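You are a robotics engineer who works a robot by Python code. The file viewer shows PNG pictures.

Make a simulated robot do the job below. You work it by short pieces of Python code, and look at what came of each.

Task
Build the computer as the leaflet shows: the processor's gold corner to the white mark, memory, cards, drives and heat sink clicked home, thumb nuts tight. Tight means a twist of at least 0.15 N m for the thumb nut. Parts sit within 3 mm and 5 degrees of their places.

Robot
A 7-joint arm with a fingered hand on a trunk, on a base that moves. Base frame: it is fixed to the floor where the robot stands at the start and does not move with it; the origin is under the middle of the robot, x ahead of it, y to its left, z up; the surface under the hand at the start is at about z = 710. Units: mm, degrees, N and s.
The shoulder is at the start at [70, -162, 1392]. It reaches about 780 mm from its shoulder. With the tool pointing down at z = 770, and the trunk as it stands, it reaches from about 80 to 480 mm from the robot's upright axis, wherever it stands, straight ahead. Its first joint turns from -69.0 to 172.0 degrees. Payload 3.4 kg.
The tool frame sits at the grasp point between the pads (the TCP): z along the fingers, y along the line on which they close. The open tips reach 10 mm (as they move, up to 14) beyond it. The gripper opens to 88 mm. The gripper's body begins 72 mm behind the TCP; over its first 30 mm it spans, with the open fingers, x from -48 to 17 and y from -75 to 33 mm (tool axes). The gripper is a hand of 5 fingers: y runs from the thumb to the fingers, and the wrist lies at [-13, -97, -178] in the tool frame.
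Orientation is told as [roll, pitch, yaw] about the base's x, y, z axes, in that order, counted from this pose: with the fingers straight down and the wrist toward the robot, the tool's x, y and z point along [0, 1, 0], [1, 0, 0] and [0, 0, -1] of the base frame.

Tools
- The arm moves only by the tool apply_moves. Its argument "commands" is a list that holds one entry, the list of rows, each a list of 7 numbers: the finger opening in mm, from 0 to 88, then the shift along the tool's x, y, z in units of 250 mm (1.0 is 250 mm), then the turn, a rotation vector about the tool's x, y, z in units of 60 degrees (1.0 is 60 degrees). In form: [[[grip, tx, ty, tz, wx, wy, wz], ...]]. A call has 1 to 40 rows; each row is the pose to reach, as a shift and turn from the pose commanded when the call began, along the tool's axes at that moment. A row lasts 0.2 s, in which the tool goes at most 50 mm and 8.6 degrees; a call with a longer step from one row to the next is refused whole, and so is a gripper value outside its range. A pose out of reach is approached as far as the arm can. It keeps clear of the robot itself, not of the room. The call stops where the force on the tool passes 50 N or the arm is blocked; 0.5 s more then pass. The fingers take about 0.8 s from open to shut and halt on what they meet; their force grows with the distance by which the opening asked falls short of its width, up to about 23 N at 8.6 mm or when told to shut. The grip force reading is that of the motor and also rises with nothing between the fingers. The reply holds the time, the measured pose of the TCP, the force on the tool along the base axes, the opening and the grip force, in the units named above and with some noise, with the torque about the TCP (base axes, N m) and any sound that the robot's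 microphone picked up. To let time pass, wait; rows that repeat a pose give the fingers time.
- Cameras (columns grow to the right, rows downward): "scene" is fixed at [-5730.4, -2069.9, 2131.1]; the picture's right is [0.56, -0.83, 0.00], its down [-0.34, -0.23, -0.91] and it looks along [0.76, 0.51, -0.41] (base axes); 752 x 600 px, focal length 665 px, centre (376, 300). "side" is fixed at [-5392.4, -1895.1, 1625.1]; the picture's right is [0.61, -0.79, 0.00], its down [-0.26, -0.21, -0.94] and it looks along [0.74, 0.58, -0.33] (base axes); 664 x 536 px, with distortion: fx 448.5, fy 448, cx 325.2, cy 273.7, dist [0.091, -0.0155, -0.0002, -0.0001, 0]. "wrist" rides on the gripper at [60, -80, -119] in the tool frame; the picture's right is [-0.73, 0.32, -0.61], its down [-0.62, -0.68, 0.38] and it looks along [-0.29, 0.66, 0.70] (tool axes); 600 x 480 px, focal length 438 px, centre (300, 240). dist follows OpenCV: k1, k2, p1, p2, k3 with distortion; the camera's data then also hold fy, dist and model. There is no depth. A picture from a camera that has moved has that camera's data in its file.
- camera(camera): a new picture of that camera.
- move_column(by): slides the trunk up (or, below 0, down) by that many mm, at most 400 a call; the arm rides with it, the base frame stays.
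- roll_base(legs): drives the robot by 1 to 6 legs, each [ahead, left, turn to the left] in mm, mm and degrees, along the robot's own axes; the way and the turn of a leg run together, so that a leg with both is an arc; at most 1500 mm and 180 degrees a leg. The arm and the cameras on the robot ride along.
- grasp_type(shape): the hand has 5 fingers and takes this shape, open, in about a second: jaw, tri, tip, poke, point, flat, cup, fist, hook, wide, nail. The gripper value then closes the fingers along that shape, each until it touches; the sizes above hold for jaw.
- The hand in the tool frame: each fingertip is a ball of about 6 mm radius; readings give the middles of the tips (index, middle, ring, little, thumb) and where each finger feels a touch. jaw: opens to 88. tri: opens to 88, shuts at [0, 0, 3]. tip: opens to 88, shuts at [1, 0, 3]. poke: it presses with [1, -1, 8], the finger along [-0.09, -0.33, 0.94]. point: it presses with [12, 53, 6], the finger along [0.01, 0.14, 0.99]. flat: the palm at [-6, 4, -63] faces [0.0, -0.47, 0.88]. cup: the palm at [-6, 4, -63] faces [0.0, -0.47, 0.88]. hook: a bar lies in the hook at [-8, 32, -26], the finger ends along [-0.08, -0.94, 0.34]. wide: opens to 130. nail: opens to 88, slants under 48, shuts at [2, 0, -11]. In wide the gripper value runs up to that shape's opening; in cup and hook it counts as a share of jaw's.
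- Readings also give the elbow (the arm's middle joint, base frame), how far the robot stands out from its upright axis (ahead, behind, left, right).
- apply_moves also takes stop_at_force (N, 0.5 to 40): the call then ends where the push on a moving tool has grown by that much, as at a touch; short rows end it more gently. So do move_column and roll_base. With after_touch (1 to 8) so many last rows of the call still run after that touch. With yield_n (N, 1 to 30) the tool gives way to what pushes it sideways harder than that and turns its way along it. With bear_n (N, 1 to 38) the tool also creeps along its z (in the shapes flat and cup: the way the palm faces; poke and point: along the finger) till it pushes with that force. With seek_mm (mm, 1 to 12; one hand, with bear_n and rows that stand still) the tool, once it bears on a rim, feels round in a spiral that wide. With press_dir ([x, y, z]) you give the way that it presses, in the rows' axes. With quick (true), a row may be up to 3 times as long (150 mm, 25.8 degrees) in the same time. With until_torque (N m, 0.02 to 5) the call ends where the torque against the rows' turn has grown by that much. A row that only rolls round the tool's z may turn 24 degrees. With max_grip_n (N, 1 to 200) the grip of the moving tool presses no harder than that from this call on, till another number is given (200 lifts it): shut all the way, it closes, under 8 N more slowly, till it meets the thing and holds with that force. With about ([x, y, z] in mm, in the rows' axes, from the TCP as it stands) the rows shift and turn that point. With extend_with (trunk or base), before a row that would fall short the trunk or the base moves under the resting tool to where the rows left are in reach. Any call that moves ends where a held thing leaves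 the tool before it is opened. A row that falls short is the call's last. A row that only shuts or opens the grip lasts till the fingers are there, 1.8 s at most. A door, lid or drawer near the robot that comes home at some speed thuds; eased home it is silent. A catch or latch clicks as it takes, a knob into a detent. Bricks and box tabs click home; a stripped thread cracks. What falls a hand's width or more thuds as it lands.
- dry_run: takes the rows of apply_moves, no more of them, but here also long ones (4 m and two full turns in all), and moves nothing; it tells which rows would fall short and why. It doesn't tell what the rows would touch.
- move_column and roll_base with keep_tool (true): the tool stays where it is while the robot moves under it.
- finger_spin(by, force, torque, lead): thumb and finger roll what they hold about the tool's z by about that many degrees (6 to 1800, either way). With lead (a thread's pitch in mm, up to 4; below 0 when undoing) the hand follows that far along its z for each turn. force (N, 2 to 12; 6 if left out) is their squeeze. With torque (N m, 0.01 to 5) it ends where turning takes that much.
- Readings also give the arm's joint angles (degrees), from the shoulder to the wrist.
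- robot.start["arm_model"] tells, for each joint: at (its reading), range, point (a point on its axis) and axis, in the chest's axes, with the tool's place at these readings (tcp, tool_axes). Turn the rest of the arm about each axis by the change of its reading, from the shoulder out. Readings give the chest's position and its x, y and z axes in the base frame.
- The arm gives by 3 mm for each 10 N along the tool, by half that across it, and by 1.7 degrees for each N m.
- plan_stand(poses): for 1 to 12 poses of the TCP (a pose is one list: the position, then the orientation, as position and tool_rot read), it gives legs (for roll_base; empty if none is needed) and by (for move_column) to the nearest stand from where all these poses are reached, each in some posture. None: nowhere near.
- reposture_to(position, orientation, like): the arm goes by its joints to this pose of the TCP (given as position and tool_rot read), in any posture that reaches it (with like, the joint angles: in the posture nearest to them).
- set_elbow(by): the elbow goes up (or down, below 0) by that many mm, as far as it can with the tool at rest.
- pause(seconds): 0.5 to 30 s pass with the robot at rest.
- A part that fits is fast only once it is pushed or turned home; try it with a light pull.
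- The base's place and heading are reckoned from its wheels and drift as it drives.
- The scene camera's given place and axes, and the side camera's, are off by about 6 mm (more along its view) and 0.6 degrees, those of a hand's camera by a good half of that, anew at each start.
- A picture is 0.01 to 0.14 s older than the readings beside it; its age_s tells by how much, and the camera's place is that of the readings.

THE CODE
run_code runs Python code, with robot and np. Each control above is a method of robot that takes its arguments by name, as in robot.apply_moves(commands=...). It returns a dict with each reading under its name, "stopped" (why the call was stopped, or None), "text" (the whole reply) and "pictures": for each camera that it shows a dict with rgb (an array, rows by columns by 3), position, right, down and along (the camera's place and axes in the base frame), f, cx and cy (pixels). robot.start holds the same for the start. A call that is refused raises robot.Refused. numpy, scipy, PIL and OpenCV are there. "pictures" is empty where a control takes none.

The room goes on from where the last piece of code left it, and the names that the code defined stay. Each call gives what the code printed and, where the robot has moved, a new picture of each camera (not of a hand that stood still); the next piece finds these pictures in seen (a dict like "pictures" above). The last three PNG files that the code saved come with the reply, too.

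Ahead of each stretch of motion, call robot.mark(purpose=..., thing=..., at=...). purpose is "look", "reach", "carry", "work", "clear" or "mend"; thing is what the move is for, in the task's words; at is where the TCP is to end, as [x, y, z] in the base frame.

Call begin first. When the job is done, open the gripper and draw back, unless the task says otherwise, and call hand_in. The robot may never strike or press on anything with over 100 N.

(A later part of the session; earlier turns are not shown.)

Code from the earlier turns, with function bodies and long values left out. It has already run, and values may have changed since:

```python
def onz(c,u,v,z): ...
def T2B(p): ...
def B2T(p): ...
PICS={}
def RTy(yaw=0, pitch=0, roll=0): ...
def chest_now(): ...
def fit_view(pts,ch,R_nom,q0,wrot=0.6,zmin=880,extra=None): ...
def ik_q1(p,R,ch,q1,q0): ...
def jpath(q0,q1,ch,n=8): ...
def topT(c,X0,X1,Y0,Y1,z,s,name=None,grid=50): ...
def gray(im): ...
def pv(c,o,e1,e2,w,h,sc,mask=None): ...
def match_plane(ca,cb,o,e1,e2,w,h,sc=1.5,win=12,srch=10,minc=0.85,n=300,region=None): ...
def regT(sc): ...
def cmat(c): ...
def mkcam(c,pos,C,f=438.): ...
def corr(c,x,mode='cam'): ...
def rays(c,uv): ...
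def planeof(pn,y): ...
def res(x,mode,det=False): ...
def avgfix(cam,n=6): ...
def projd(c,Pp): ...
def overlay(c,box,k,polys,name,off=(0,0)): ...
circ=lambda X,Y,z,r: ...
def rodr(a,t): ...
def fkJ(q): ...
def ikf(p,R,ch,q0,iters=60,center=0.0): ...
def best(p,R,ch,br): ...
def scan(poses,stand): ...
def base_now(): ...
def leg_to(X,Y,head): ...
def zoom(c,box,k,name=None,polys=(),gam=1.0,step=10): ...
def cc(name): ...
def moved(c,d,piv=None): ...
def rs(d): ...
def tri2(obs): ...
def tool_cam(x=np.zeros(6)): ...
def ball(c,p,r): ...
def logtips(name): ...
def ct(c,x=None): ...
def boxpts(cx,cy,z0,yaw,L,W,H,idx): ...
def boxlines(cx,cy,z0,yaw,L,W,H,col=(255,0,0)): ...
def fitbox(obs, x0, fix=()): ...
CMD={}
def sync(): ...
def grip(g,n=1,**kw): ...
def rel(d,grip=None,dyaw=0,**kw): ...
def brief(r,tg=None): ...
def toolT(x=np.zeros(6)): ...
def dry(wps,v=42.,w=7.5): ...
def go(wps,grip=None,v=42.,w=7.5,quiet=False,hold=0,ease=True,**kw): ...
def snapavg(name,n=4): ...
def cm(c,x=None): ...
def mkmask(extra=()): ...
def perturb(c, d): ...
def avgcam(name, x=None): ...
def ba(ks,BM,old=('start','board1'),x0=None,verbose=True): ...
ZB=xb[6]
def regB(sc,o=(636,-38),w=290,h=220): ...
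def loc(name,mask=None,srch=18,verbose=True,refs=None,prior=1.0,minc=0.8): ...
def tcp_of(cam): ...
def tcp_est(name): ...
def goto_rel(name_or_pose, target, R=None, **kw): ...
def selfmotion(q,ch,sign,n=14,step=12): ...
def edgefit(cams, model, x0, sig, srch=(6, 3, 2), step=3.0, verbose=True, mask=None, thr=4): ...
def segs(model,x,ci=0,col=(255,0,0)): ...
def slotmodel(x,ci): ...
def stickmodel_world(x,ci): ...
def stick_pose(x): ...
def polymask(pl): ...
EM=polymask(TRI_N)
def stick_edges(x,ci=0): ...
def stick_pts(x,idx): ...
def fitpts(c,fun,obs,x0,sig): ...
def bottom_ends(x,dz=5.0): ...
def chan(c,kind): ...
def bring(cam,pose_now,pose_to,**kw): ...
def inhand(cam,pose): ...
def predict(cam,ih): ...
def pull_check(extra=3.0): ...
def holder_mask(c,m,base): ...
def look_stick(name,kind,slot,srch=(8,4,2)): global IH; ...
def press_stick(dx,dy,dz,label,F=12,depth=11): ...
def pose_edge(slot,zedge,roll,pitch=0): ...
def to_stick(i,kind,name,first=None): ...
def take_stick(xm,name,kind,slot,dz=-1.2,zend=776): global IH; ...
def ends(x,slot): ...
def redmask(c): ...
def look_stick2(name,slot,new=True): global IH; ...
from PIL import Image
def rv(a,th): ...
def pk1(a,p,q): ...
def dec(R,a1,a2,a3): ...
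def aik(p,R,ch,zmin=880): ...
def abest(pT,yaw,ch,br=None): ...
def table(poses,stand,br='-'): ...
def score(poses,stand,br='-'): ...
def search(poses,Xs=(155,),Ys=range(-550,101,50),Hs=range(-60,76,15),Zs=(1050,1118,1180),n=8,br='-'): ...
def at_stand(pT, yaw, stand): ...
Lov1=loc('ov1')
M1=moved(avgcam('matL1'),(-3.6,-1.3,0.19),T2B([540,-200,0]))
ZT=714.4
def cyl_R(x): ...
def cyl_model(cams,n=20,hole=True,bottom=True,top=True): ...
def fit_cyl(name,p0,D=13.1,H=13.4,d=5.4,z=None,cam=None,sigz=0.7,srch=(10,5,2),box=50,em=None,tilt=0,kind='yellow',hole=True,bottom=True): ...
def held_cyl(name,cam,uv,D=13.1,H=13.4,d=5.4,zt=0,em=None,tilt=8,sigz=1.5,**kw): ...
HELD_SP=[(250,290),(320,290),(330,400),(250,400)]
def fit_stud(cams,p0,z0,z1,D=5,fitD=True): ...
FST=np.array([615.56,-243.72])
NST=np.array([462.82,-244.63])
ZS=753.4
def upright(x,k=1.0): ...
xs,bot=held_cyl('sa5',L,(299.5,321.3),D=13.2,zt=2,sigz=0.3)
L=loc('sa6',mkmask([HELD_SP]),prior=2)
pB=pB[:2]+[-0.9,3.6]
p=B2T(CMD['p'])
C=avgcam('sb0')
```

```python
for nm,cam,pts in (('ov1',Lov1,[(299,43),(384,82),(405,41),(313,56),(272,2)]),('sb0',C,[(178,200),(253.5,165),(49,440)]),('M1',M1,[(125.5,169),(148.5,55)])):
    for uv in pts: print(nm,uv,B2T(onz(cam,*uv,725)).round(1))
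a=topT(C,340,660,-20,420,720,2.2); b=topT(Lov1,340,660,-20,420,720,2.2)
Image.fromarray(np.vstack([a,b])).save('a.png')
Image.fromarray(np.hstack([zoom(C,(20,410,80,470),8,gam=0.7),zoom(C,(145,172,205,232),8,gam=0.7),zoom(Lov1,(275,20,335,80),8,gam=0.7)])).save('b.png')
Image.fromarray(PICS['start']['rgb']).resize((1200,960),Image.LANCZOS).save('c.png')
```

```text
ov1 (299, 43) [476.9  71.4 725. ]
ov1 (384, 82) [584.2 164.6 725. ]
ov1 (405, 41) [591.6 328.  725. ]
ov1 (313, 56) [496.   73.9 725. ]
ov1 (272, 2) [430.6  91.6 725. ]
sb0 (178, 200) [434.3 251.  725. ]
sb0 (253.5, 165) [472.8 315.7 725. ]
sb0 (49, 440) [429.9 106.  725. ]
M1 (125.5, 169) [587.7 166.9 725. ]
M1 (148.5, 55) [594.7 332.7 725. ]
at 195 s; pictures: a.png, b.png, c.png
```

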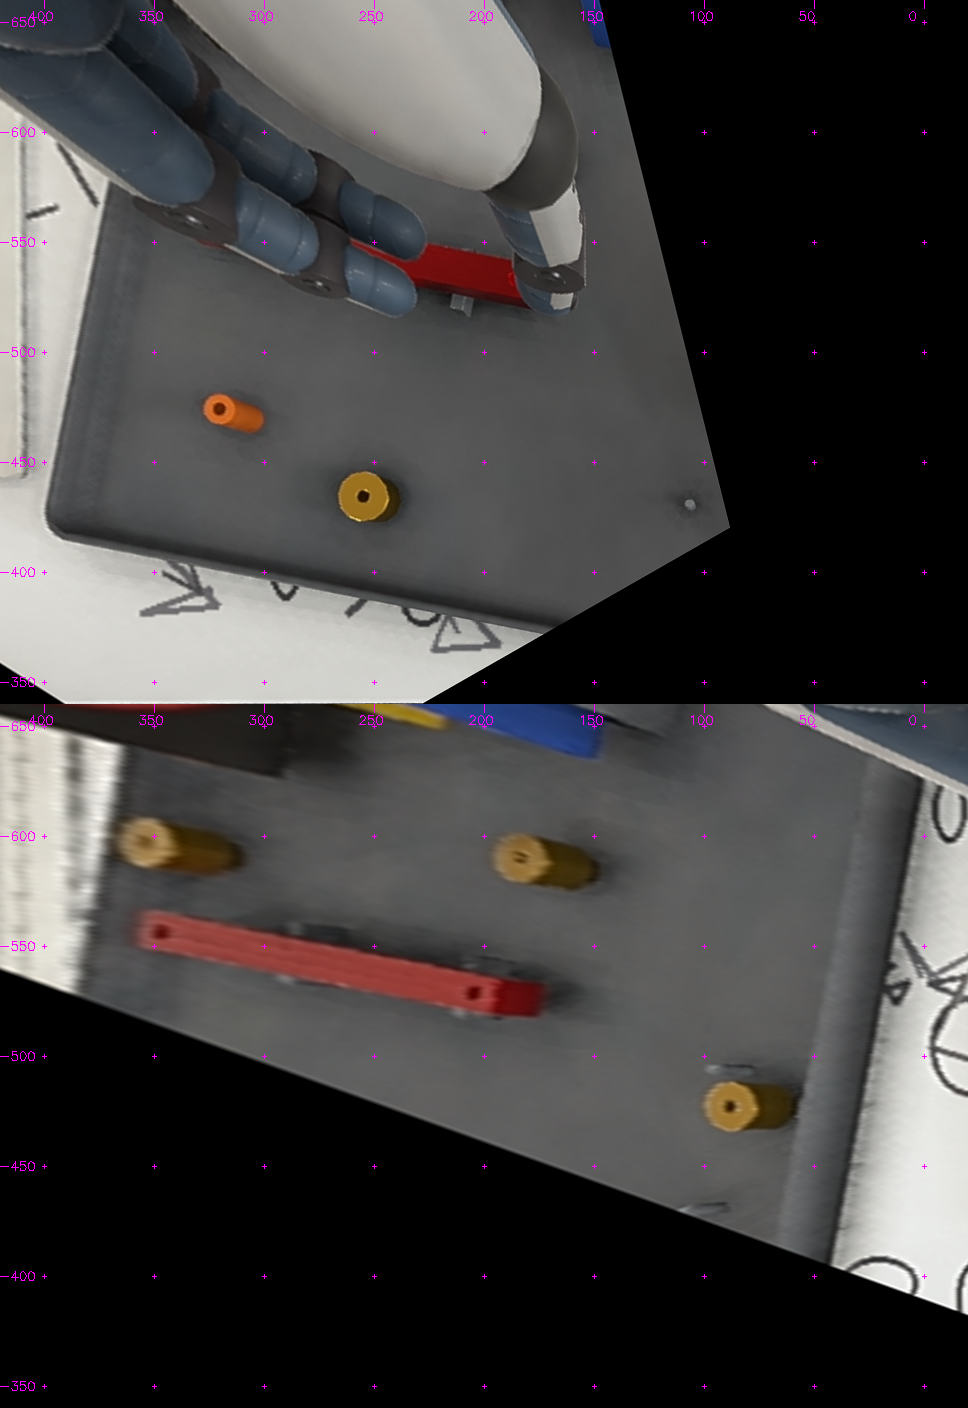

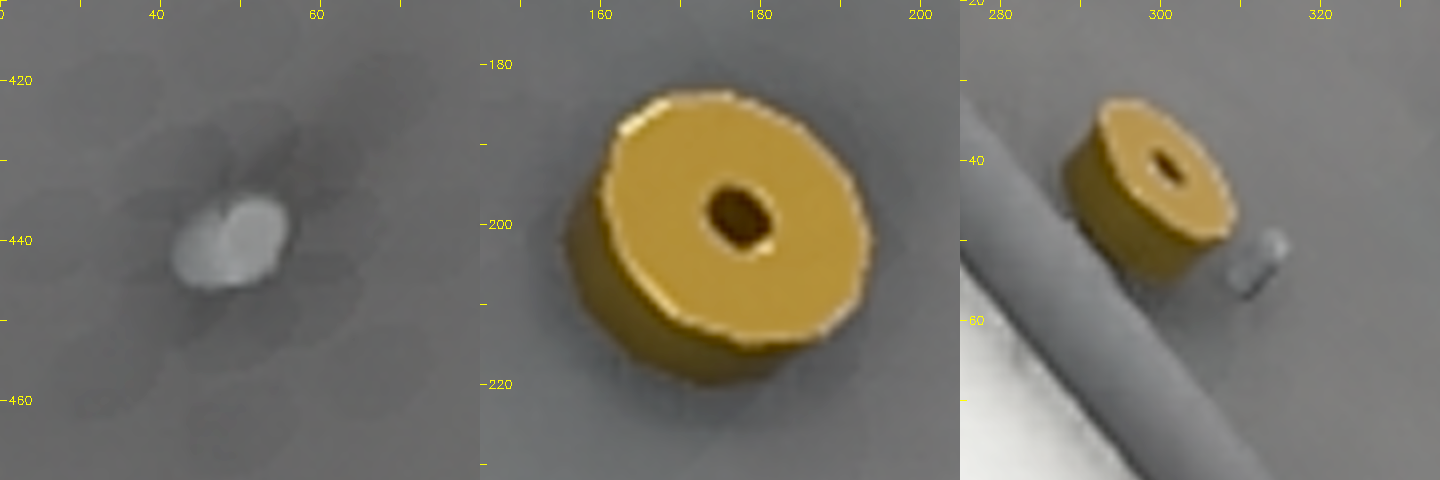

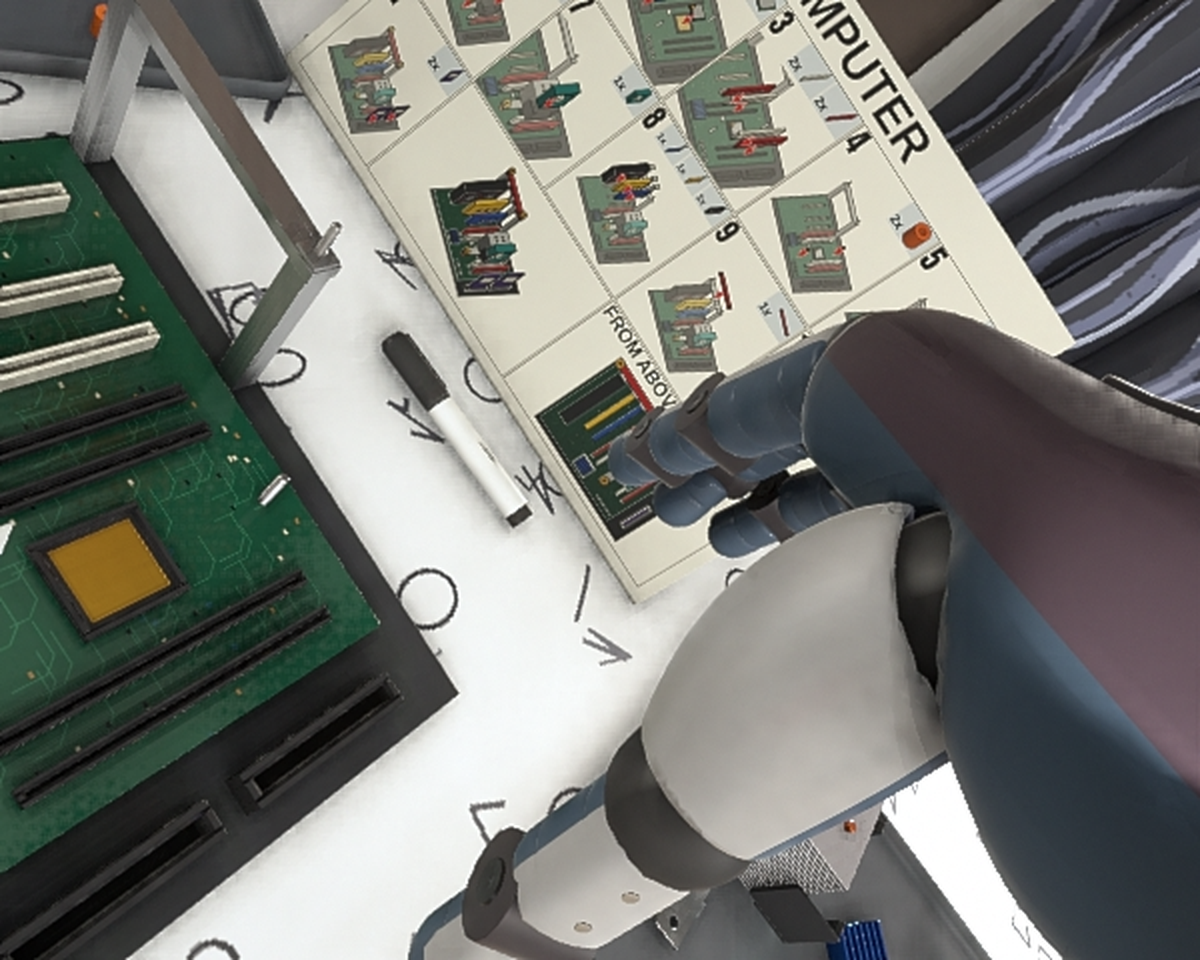

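```python
m=cyl_model([C],n=24); C['emask']=EM
def m2(y,ci): return m([y[0],y[1],ZT+y[3],0,0,y[2],y[3],y[4]],ci)
yN=edgefit([C],m2,[434.3,251,22,11,5.4],[3,3,2,4,1],srch=(3,2,1.5))
zoom(C,(145,172,205,232),12,'b.png',gam=0.7,polys=segs(m2,yN,col=(0,255,255)))
p=B2T(onz(C,253.5,165,ZT+13.4)); C,xs=fit_cyl('sb0',p[:2],srch=(3,2,1.5),sigz=0.1)
go([(T2B([xs[0],xs[1]-15,800]),RTy(80),26),(T2B([xs[0],xs[1],775]),RTy(80),26),(T2B([xs[0],xs[1],752]),RTy(80),26)],v=36,hold=2)
snapavg('sb1'); C,xs=fit_cyl('sb1',xs[:2],sigz=0.3,em=polymask([(240,380),(248,362),(262,355),(330,355),(330,440),(240,440)])); print(B2T(tcp_est('sb1')[0]))
```

```text
edgefit [434.13 253.34  22.43   7.94   5.08] n 99 med 0.05
edgefit [471.61 312.47 727.8    0.     0.    13.1   13.4    5.4 ] n 90 med 0.23
t=196.8 T=[469.3, 313.2, 752.1] rot=[0.0, 0.2, 80.1] F=[-0.2, 0.1, 0.4] M=[0.0, 0.0, 0.01] w=25.9 ff=0.1 q=[47, 7, -88, 90, 32, -52, 25] err=[-2.3, 0.7, 0.1]
   | mean force: [-0.32, -0.05, -0.25]
edgefit [470.89 310.81 727.91   0.     0.    13.1   13.4    5.4 ] n 71 med 0.23
[470.50016053 312.80686603 752.07060247]
at 197 s; pictures: scene, wrist, side, b.png, a.png
```

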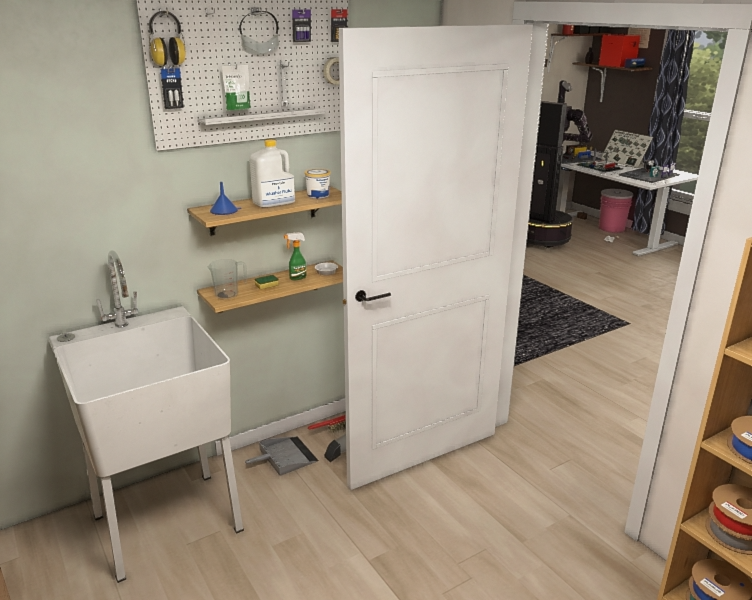

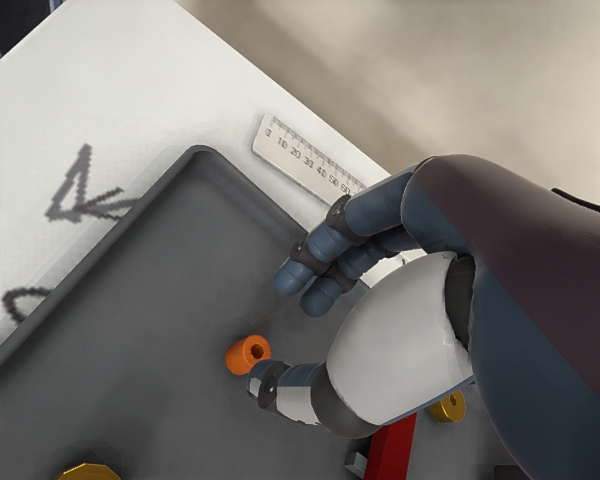

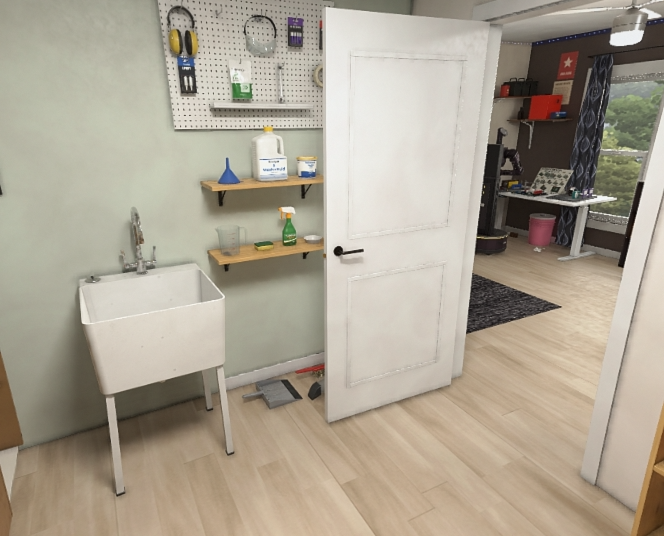

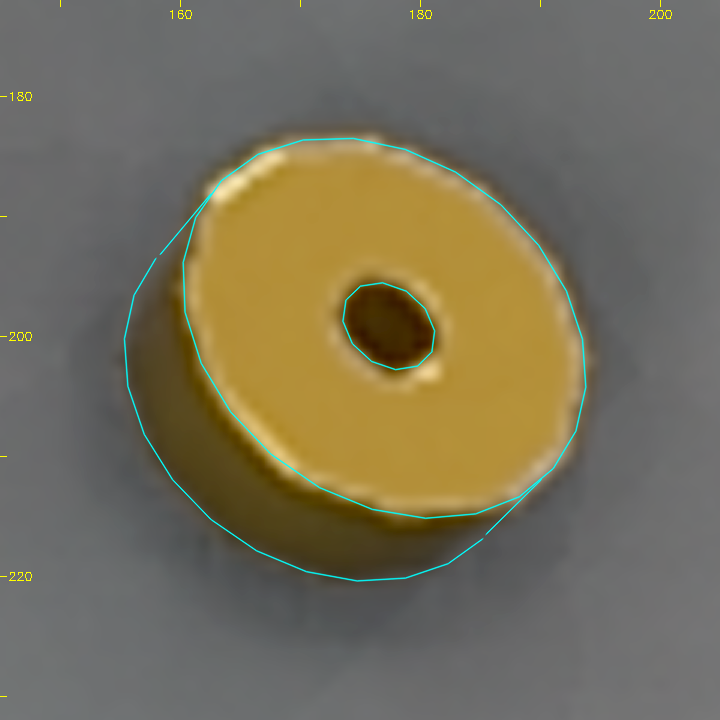

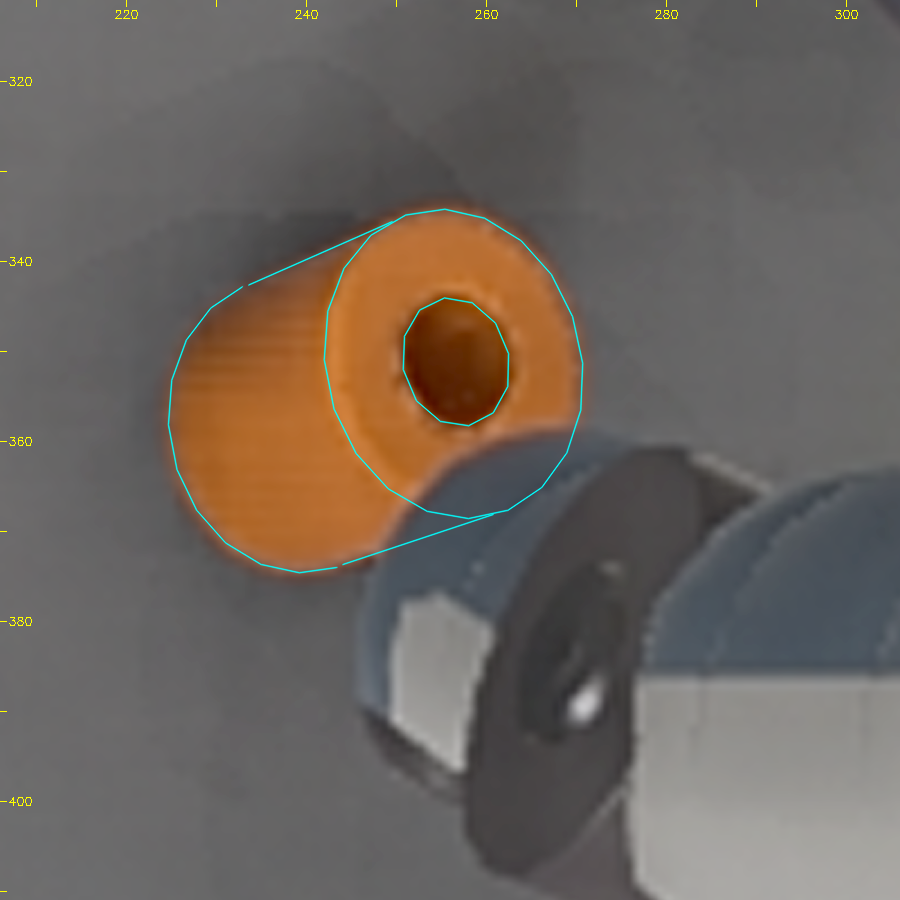

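```python
def tdirs(yaw):
    a=np.radians(yaw); return np.array([-np.sin(a),np.cos(a)]),np.array([np.cos(a),np.sin(a)])
xd,yd=tdirs(80); tg=xs[:2]-2.4*yd-0.5*xd
goto_rel('sb1',[*tg,727.0],RTy(80),grip=22,v=8,stop_at_force=3,hold=1)
r=grip(0,n=2,max_grip_n=6)
snapavg('sb2'); cg=avgcam('sb2'); zt=ZT+13.4-B2T(tcp_of(cg)[0])[2]; print(zt)
if r['finger_force']>4 and r['width']>2:
    robot.mark(purpose='carry',thing='spacer',at=T2B([*NST,740]).tolist())
    p=B2T(CMD['p']); xd,yd=tdirs(60); tg=NST+[-0.9,3.6]-2.3*yd-0.7*xd
    go([(T2B([p[0],p[1],750]),None),(T2B([p[0],p[1]-40,795]),RTy(78)),(T2B([tg[0],tg[1]+40,800]),RTy(60)),(T2B([*tg,790]),RTy(60)),(T2B([*tg,774]),RTy(60))],v=42,hold=2)
    snapavg('sb3'); L=loc('sb3',mkmask([HELD_SP]),prior=3)
    zoom(L,(200,270,340,400),7,'b.png',gam=0.7,polys=[([T2B([*NST,ZB]),T2B([*NST,ZS])],(255,0,0))])
    zoom(cg,(200,270,340,400),7,'c.png',gam=0.7)
```

```text
t=198.7 T=[470.3, 305.8, 726.1] rot=[-0.1, -0.3, 80.0] F=[0.9, -0.1, 0.6] M=[-0.01, -0.03, -0.02] w=21.2 ff=0.1 q=[44, 7, -89, 87, 30, -48, 24] err=[-1.8, -2.2, -0.8]
t=200.0 T=[470.2, 305.9, 726.3] rot=[-0.1, -0.3, 80.2] F=[0.2, 0.1, -0.9] M=[0.01, 0.0, -0.03] w=6.7 ff=4.7 q=[44, 7, -89, 87, 30, -48, 24]
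   | mean force: [0.26, 0.0, 0.1]
   | touch: [[4.5, 7.5, 2.3], [-5.2, 6.1, 3.8], -, -, [1.7, -3.5, 3.1]]
1.3013704735706142
t=204.5 T=[458.3, -245.3, 770.7] rot=[-0.2, -0.3, 60.2] F=[0.1, 0.9, 0.3] M=[-0.01, -0.02, -0.01] w=6.6 ff=4.6 q=[54, 100, -119, 113, 4, 10, 42] err=[-3.1, -1.9, -3.3]
   | mean force: [-0.08, -0.04, -0.14]
   | touch: [[3.9, 6.3, 2.6], [-4.7, 6.2, 3.2], -, -, [1.1, -2.9, 1.4]]
loc sb3 n 361 / 361 d [ 0.37 -0.81 -0.13  0.    0.09  0.06] res 0.09
at 205 s; pictures: scene, wrist, side, b.png, c.png
```

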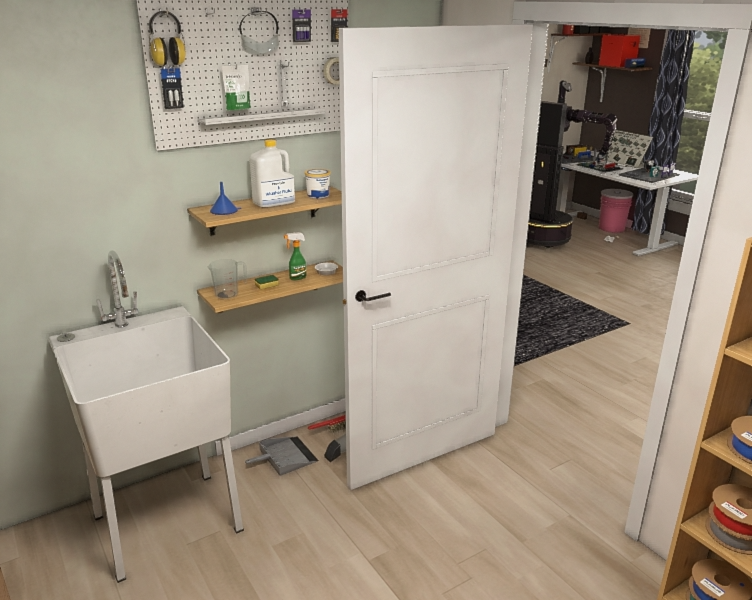

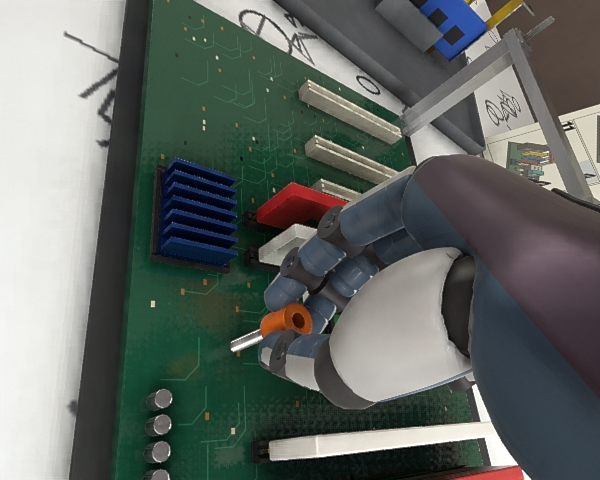

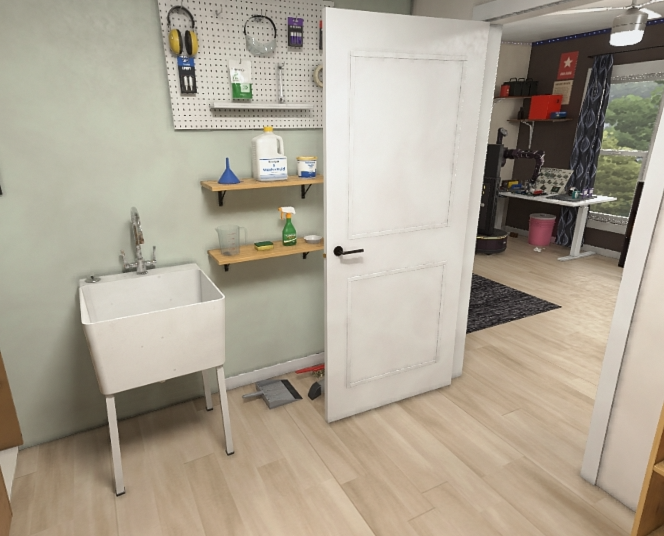

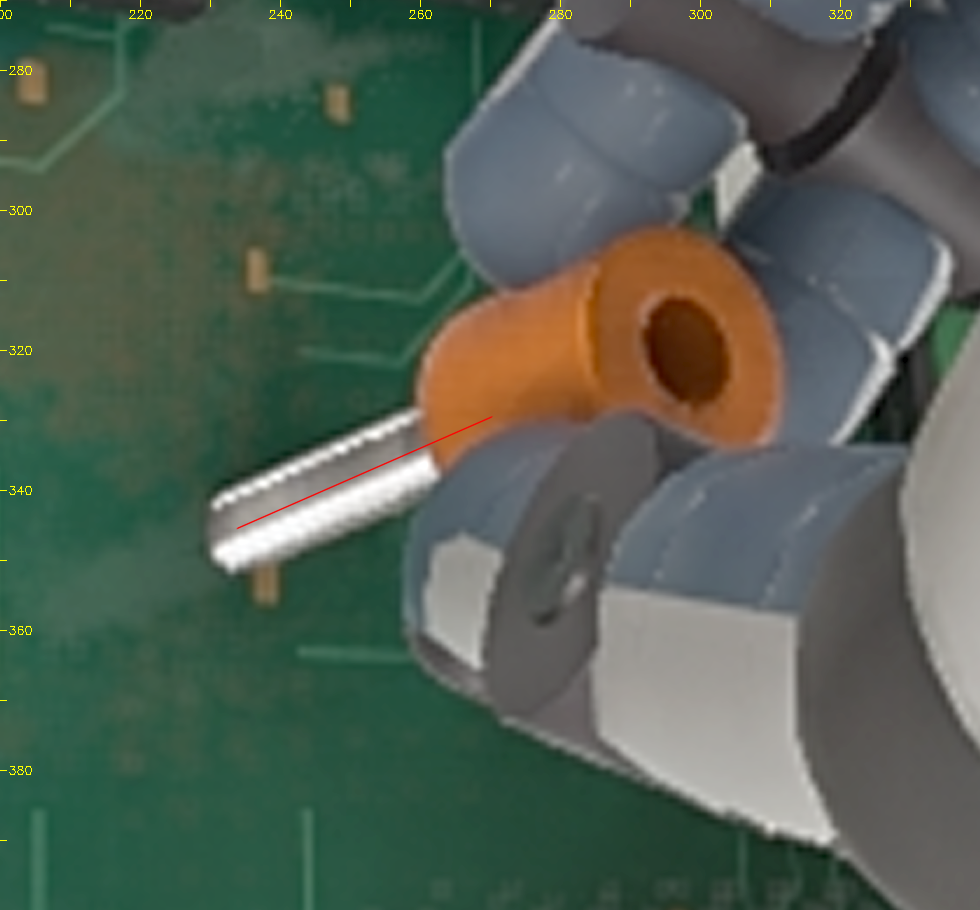

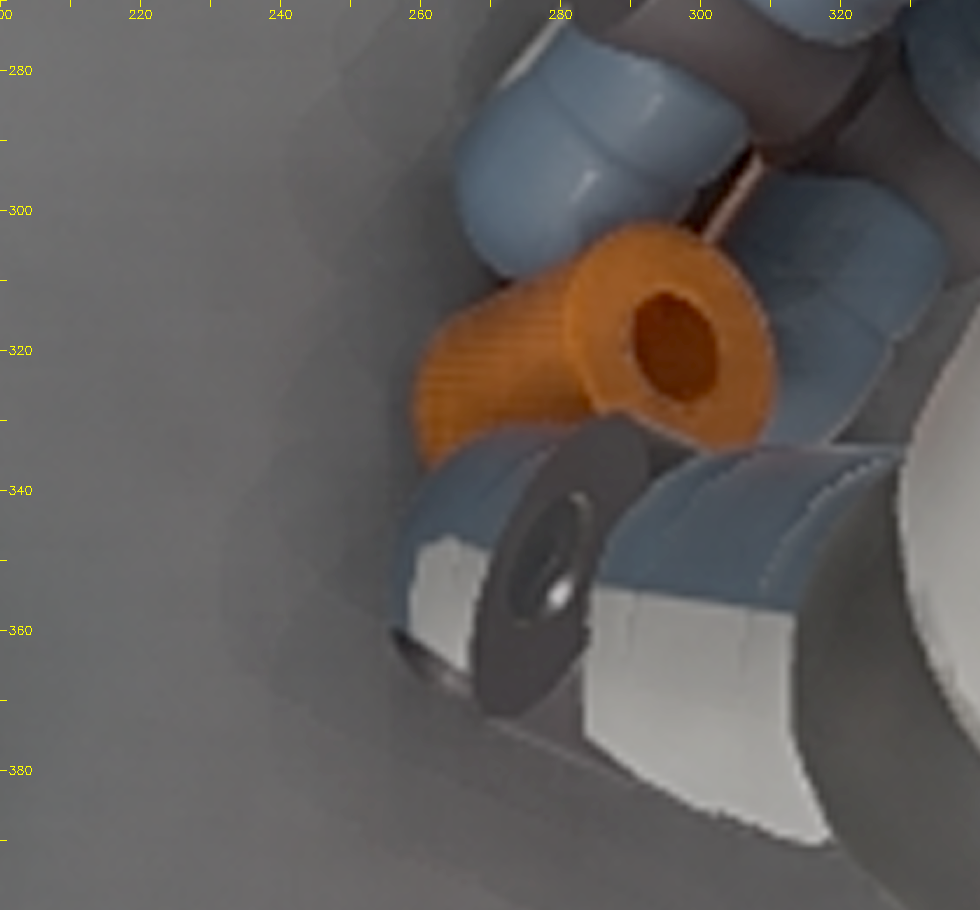

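```python
xs,bot=held_cyl('sb3',L,(298,320),D=13.2,zt=1.4,sigz=0.15); print('offset',(bot-[*NST,ZS]).round(2))
bring(L,(bot,upright(xs,0.8)),(np.array([NST[0]-0.6,NST[1]-0.5,ZS+1.5]),np.eye(3)),v=4,w=2,hold=2)
snapavg('sb4'); L=loc('sb4',mkmask([HELD_SP]),prior=2)
xs,bot=held_cyl('sb4',L,(298,320),D=13.2,zt=1.4,sigz=0.15); print('offset',(bot-[*NST,ZS]).round(2))
```

```text
edgefit [ 461.26 -246.37  773.      3.44   -0.5    13.2    13.4     5.4 ] n 66 med 0.25
top in tool [ 0.92  3.63 -1.45] bottom [ 1.58  3.06 11.92] axis in tool [-2.8  2.4] bottom T [ 460.45 -246.49  759.62]
offset [-2.37 -1.86  6.22]
t=205.7 T=[460.4, -245.1, 767.1] rot=[-2.5, -1.6, 60.2] F=[0.2, 0.4, -1.0] M=[-0.04, -0.02, -0.03] w=7.3 ff=4.2 q=[66, 100, -130, 113, 11, 10, 33] err=[-2.2, -3.0, -2.1]
   | mean force: [0.18, -0.1, -0.25]
   | touch: [[4.3, 7.0, 2.6], [-3.9, 6.0, 2.6], -, -, [1.0, -3.7, 2.7]]
loc sb4 n 360 / 360 d [-0.1   0.46  0.42 -0.    0.06  0.12] res 0.08
edgefit [ 462.6  -244.59  768.82    0.79   -0.18   13.2    13.4     5.4 ] n 62 med 0.23
top in tool [ 0.88  3.26 -1.39] bottom [ 1.58  2.76 11.98] axis in tool [-3.   2.1] bottom T [ 462.41 -244.64  755.42]
offset [-0.41 -0.01  2.02]
at 206 s; pictures: scene, wrist, side, a.png
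```

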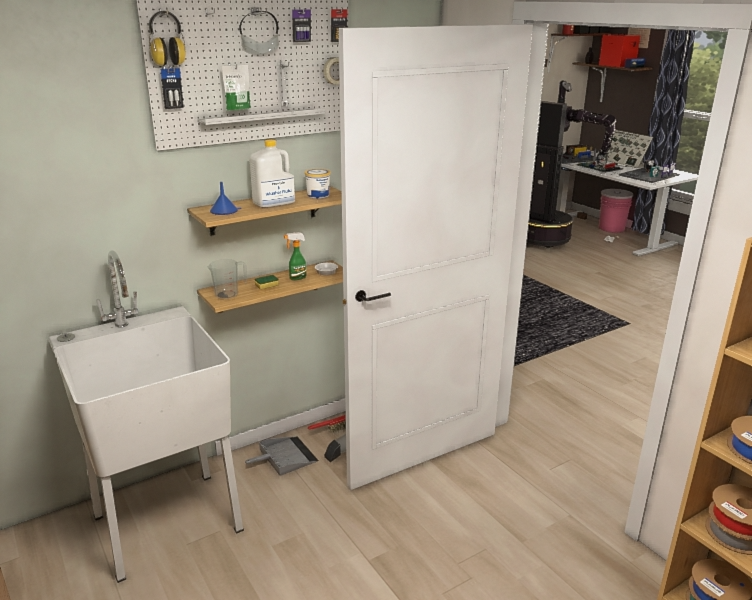

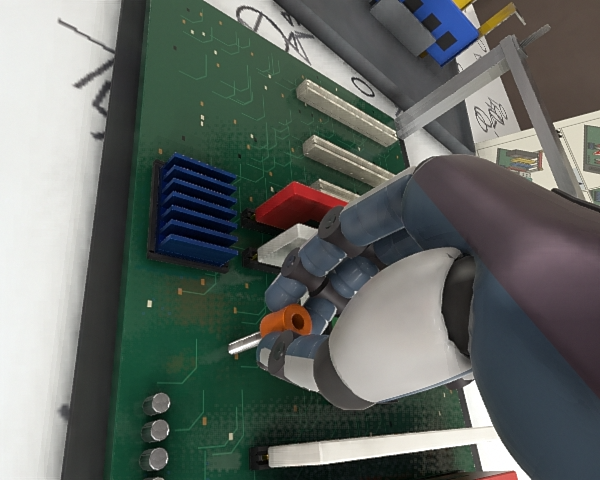

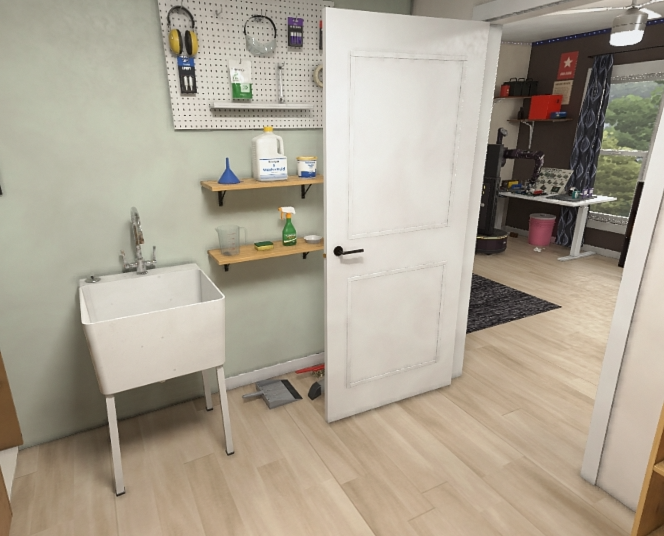

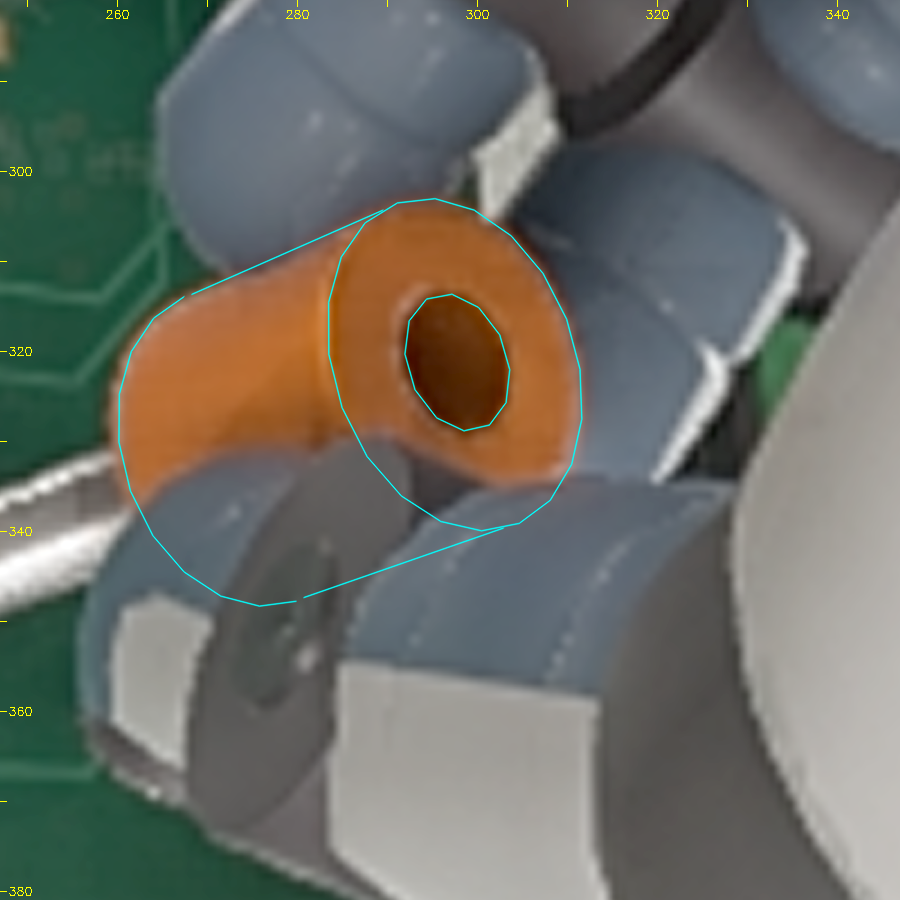

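```python
robot.mark(purpose='work',thing='spacer',at=T2B([*NST,739]).tolist())
r=rel([0.2,0,-27.5],v=4,stop_at_force=2.5,hold=1)
snapavg('sb5'); L=loc('sb5',mkmask([HELD_SP]),prior=2)
zoom(L,(200,270,340,400),7,'b.png',gam=0.7,polys=[([T2B([*NST,ZB]),T2B([*NST,ZS])],(255,0,0)),([T2B([*NST,ZB+13.4])],(0,255,255))])
```

```text
t=207.7 T=[461.6, -243.2, 741.2] rot=[-2.5, -1.6, 60.2] F=[-1.2, -0.6, -0.4] M=[0.03, 0.0, -0.04] w=8.5 ff=4.3 q=[76, 95, -144, 109, 36, 12, 8] err=[-1.1, -1.1, -0.5]
   | touch: [[3.9, 7.3, 3.0], [-4.6, 4.6, 3.0], -, -, [-0.3, -3.6, 2.0]]
loc sb5 n 293 / 293 d [-0.12  0.23 -0.16 -0.01  0.13  0.1 ] res 0.09
at 208 s; pictures: scene, wrist, side, b.png
```

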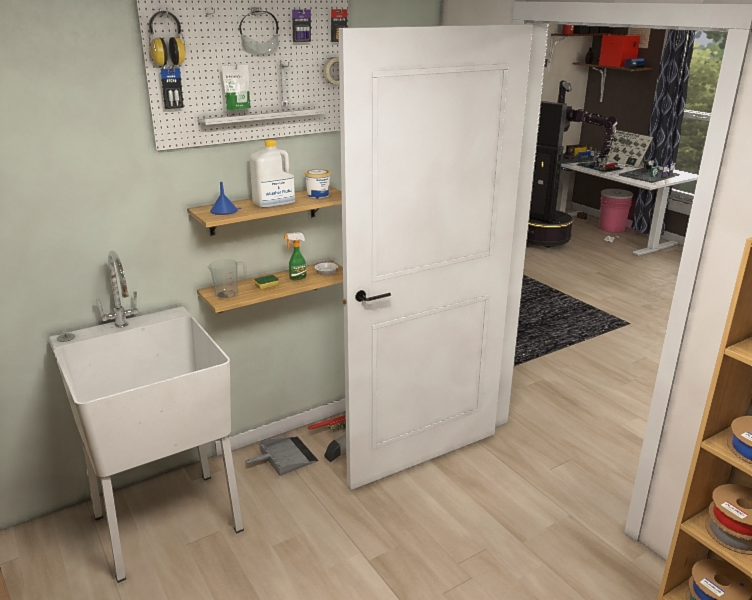

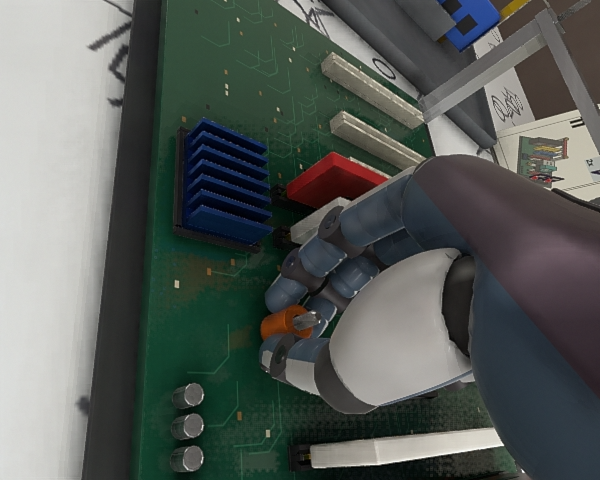

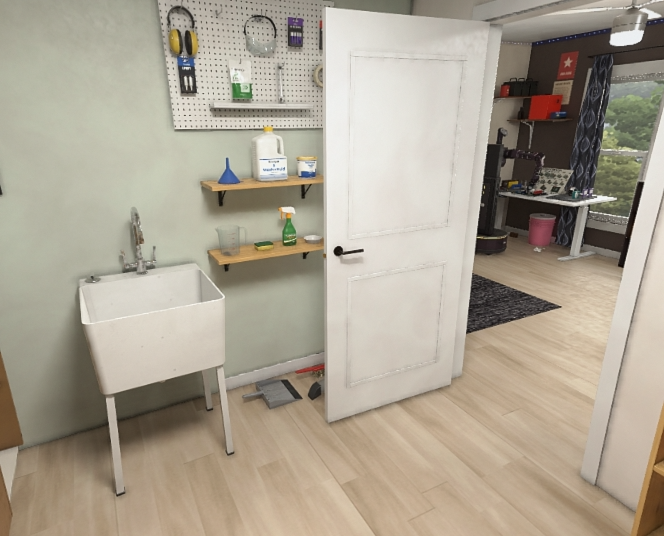

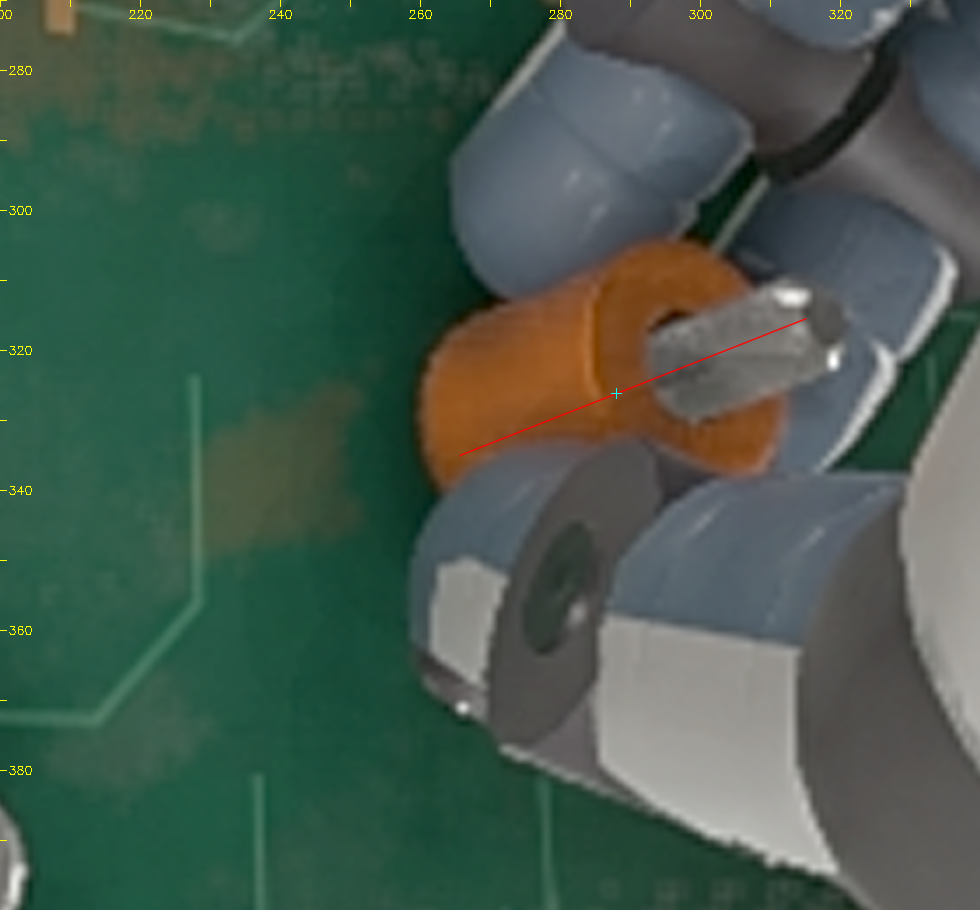

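```python
ZS=754.4
p=CMD['p'].copy()
go([(p+[0,0,-2.5],None,0)],v=3,quiet=True)
robot.mark(purpose='clear',thing='spacer',at=(p+[0,0,50]).tolist())
grip(21)
go([(p+[0,0,55],None,24)],v=30,hold=1)
snapavg('sb6'); L=loc('sb6',prior=2)
zoom(L,(160,300,300,440),6,'a.png',gam=0.7,polys=[([T2B([*NST,ZB]),T2B([*NST,ZS])],(255,0,0)),([T2B([*NST,ZB+13.4])],(0,255,255))])
for n,f in (('matR1','b.png'),('matR2','c.png')):
    Image.fromarray(PICS[n]['rgb']).resize((1200,960),Image.LANCZOS).save(f)
```

```text
t=209.7 T=[462.2, -244.8, 738.4] rot=[-2.4, -1.6, 60.2] F=[-0.2, 0.1, 0.5] M=[0.01, 0.0, 0.01] w=21.2 ff=0.0 q=[75, 94, -145, 108, 41, 13, 3]
   | mean force: [0.0, -0.06, -0.24]
t=210.8 T=[459.6, -244.7, 795.9] rot=[-2.5, -1.7, 60.1] F=[-0.8, 1.0, 0.9] M=[-0.01, -0.0, 0.01] w=24.0 ff=0.1 q=[47, 103, -111, 117, 13, 10, 33] err=[-3.2, -2.6, -0.8]
loc sb6 n 417 / 417 d [ 0.08  0.05 -0.48  0.03  0.06  0.2 ] res 0.09
at 211 s; pictures: scene, wrist, side, a.png, b.png, c.png
```

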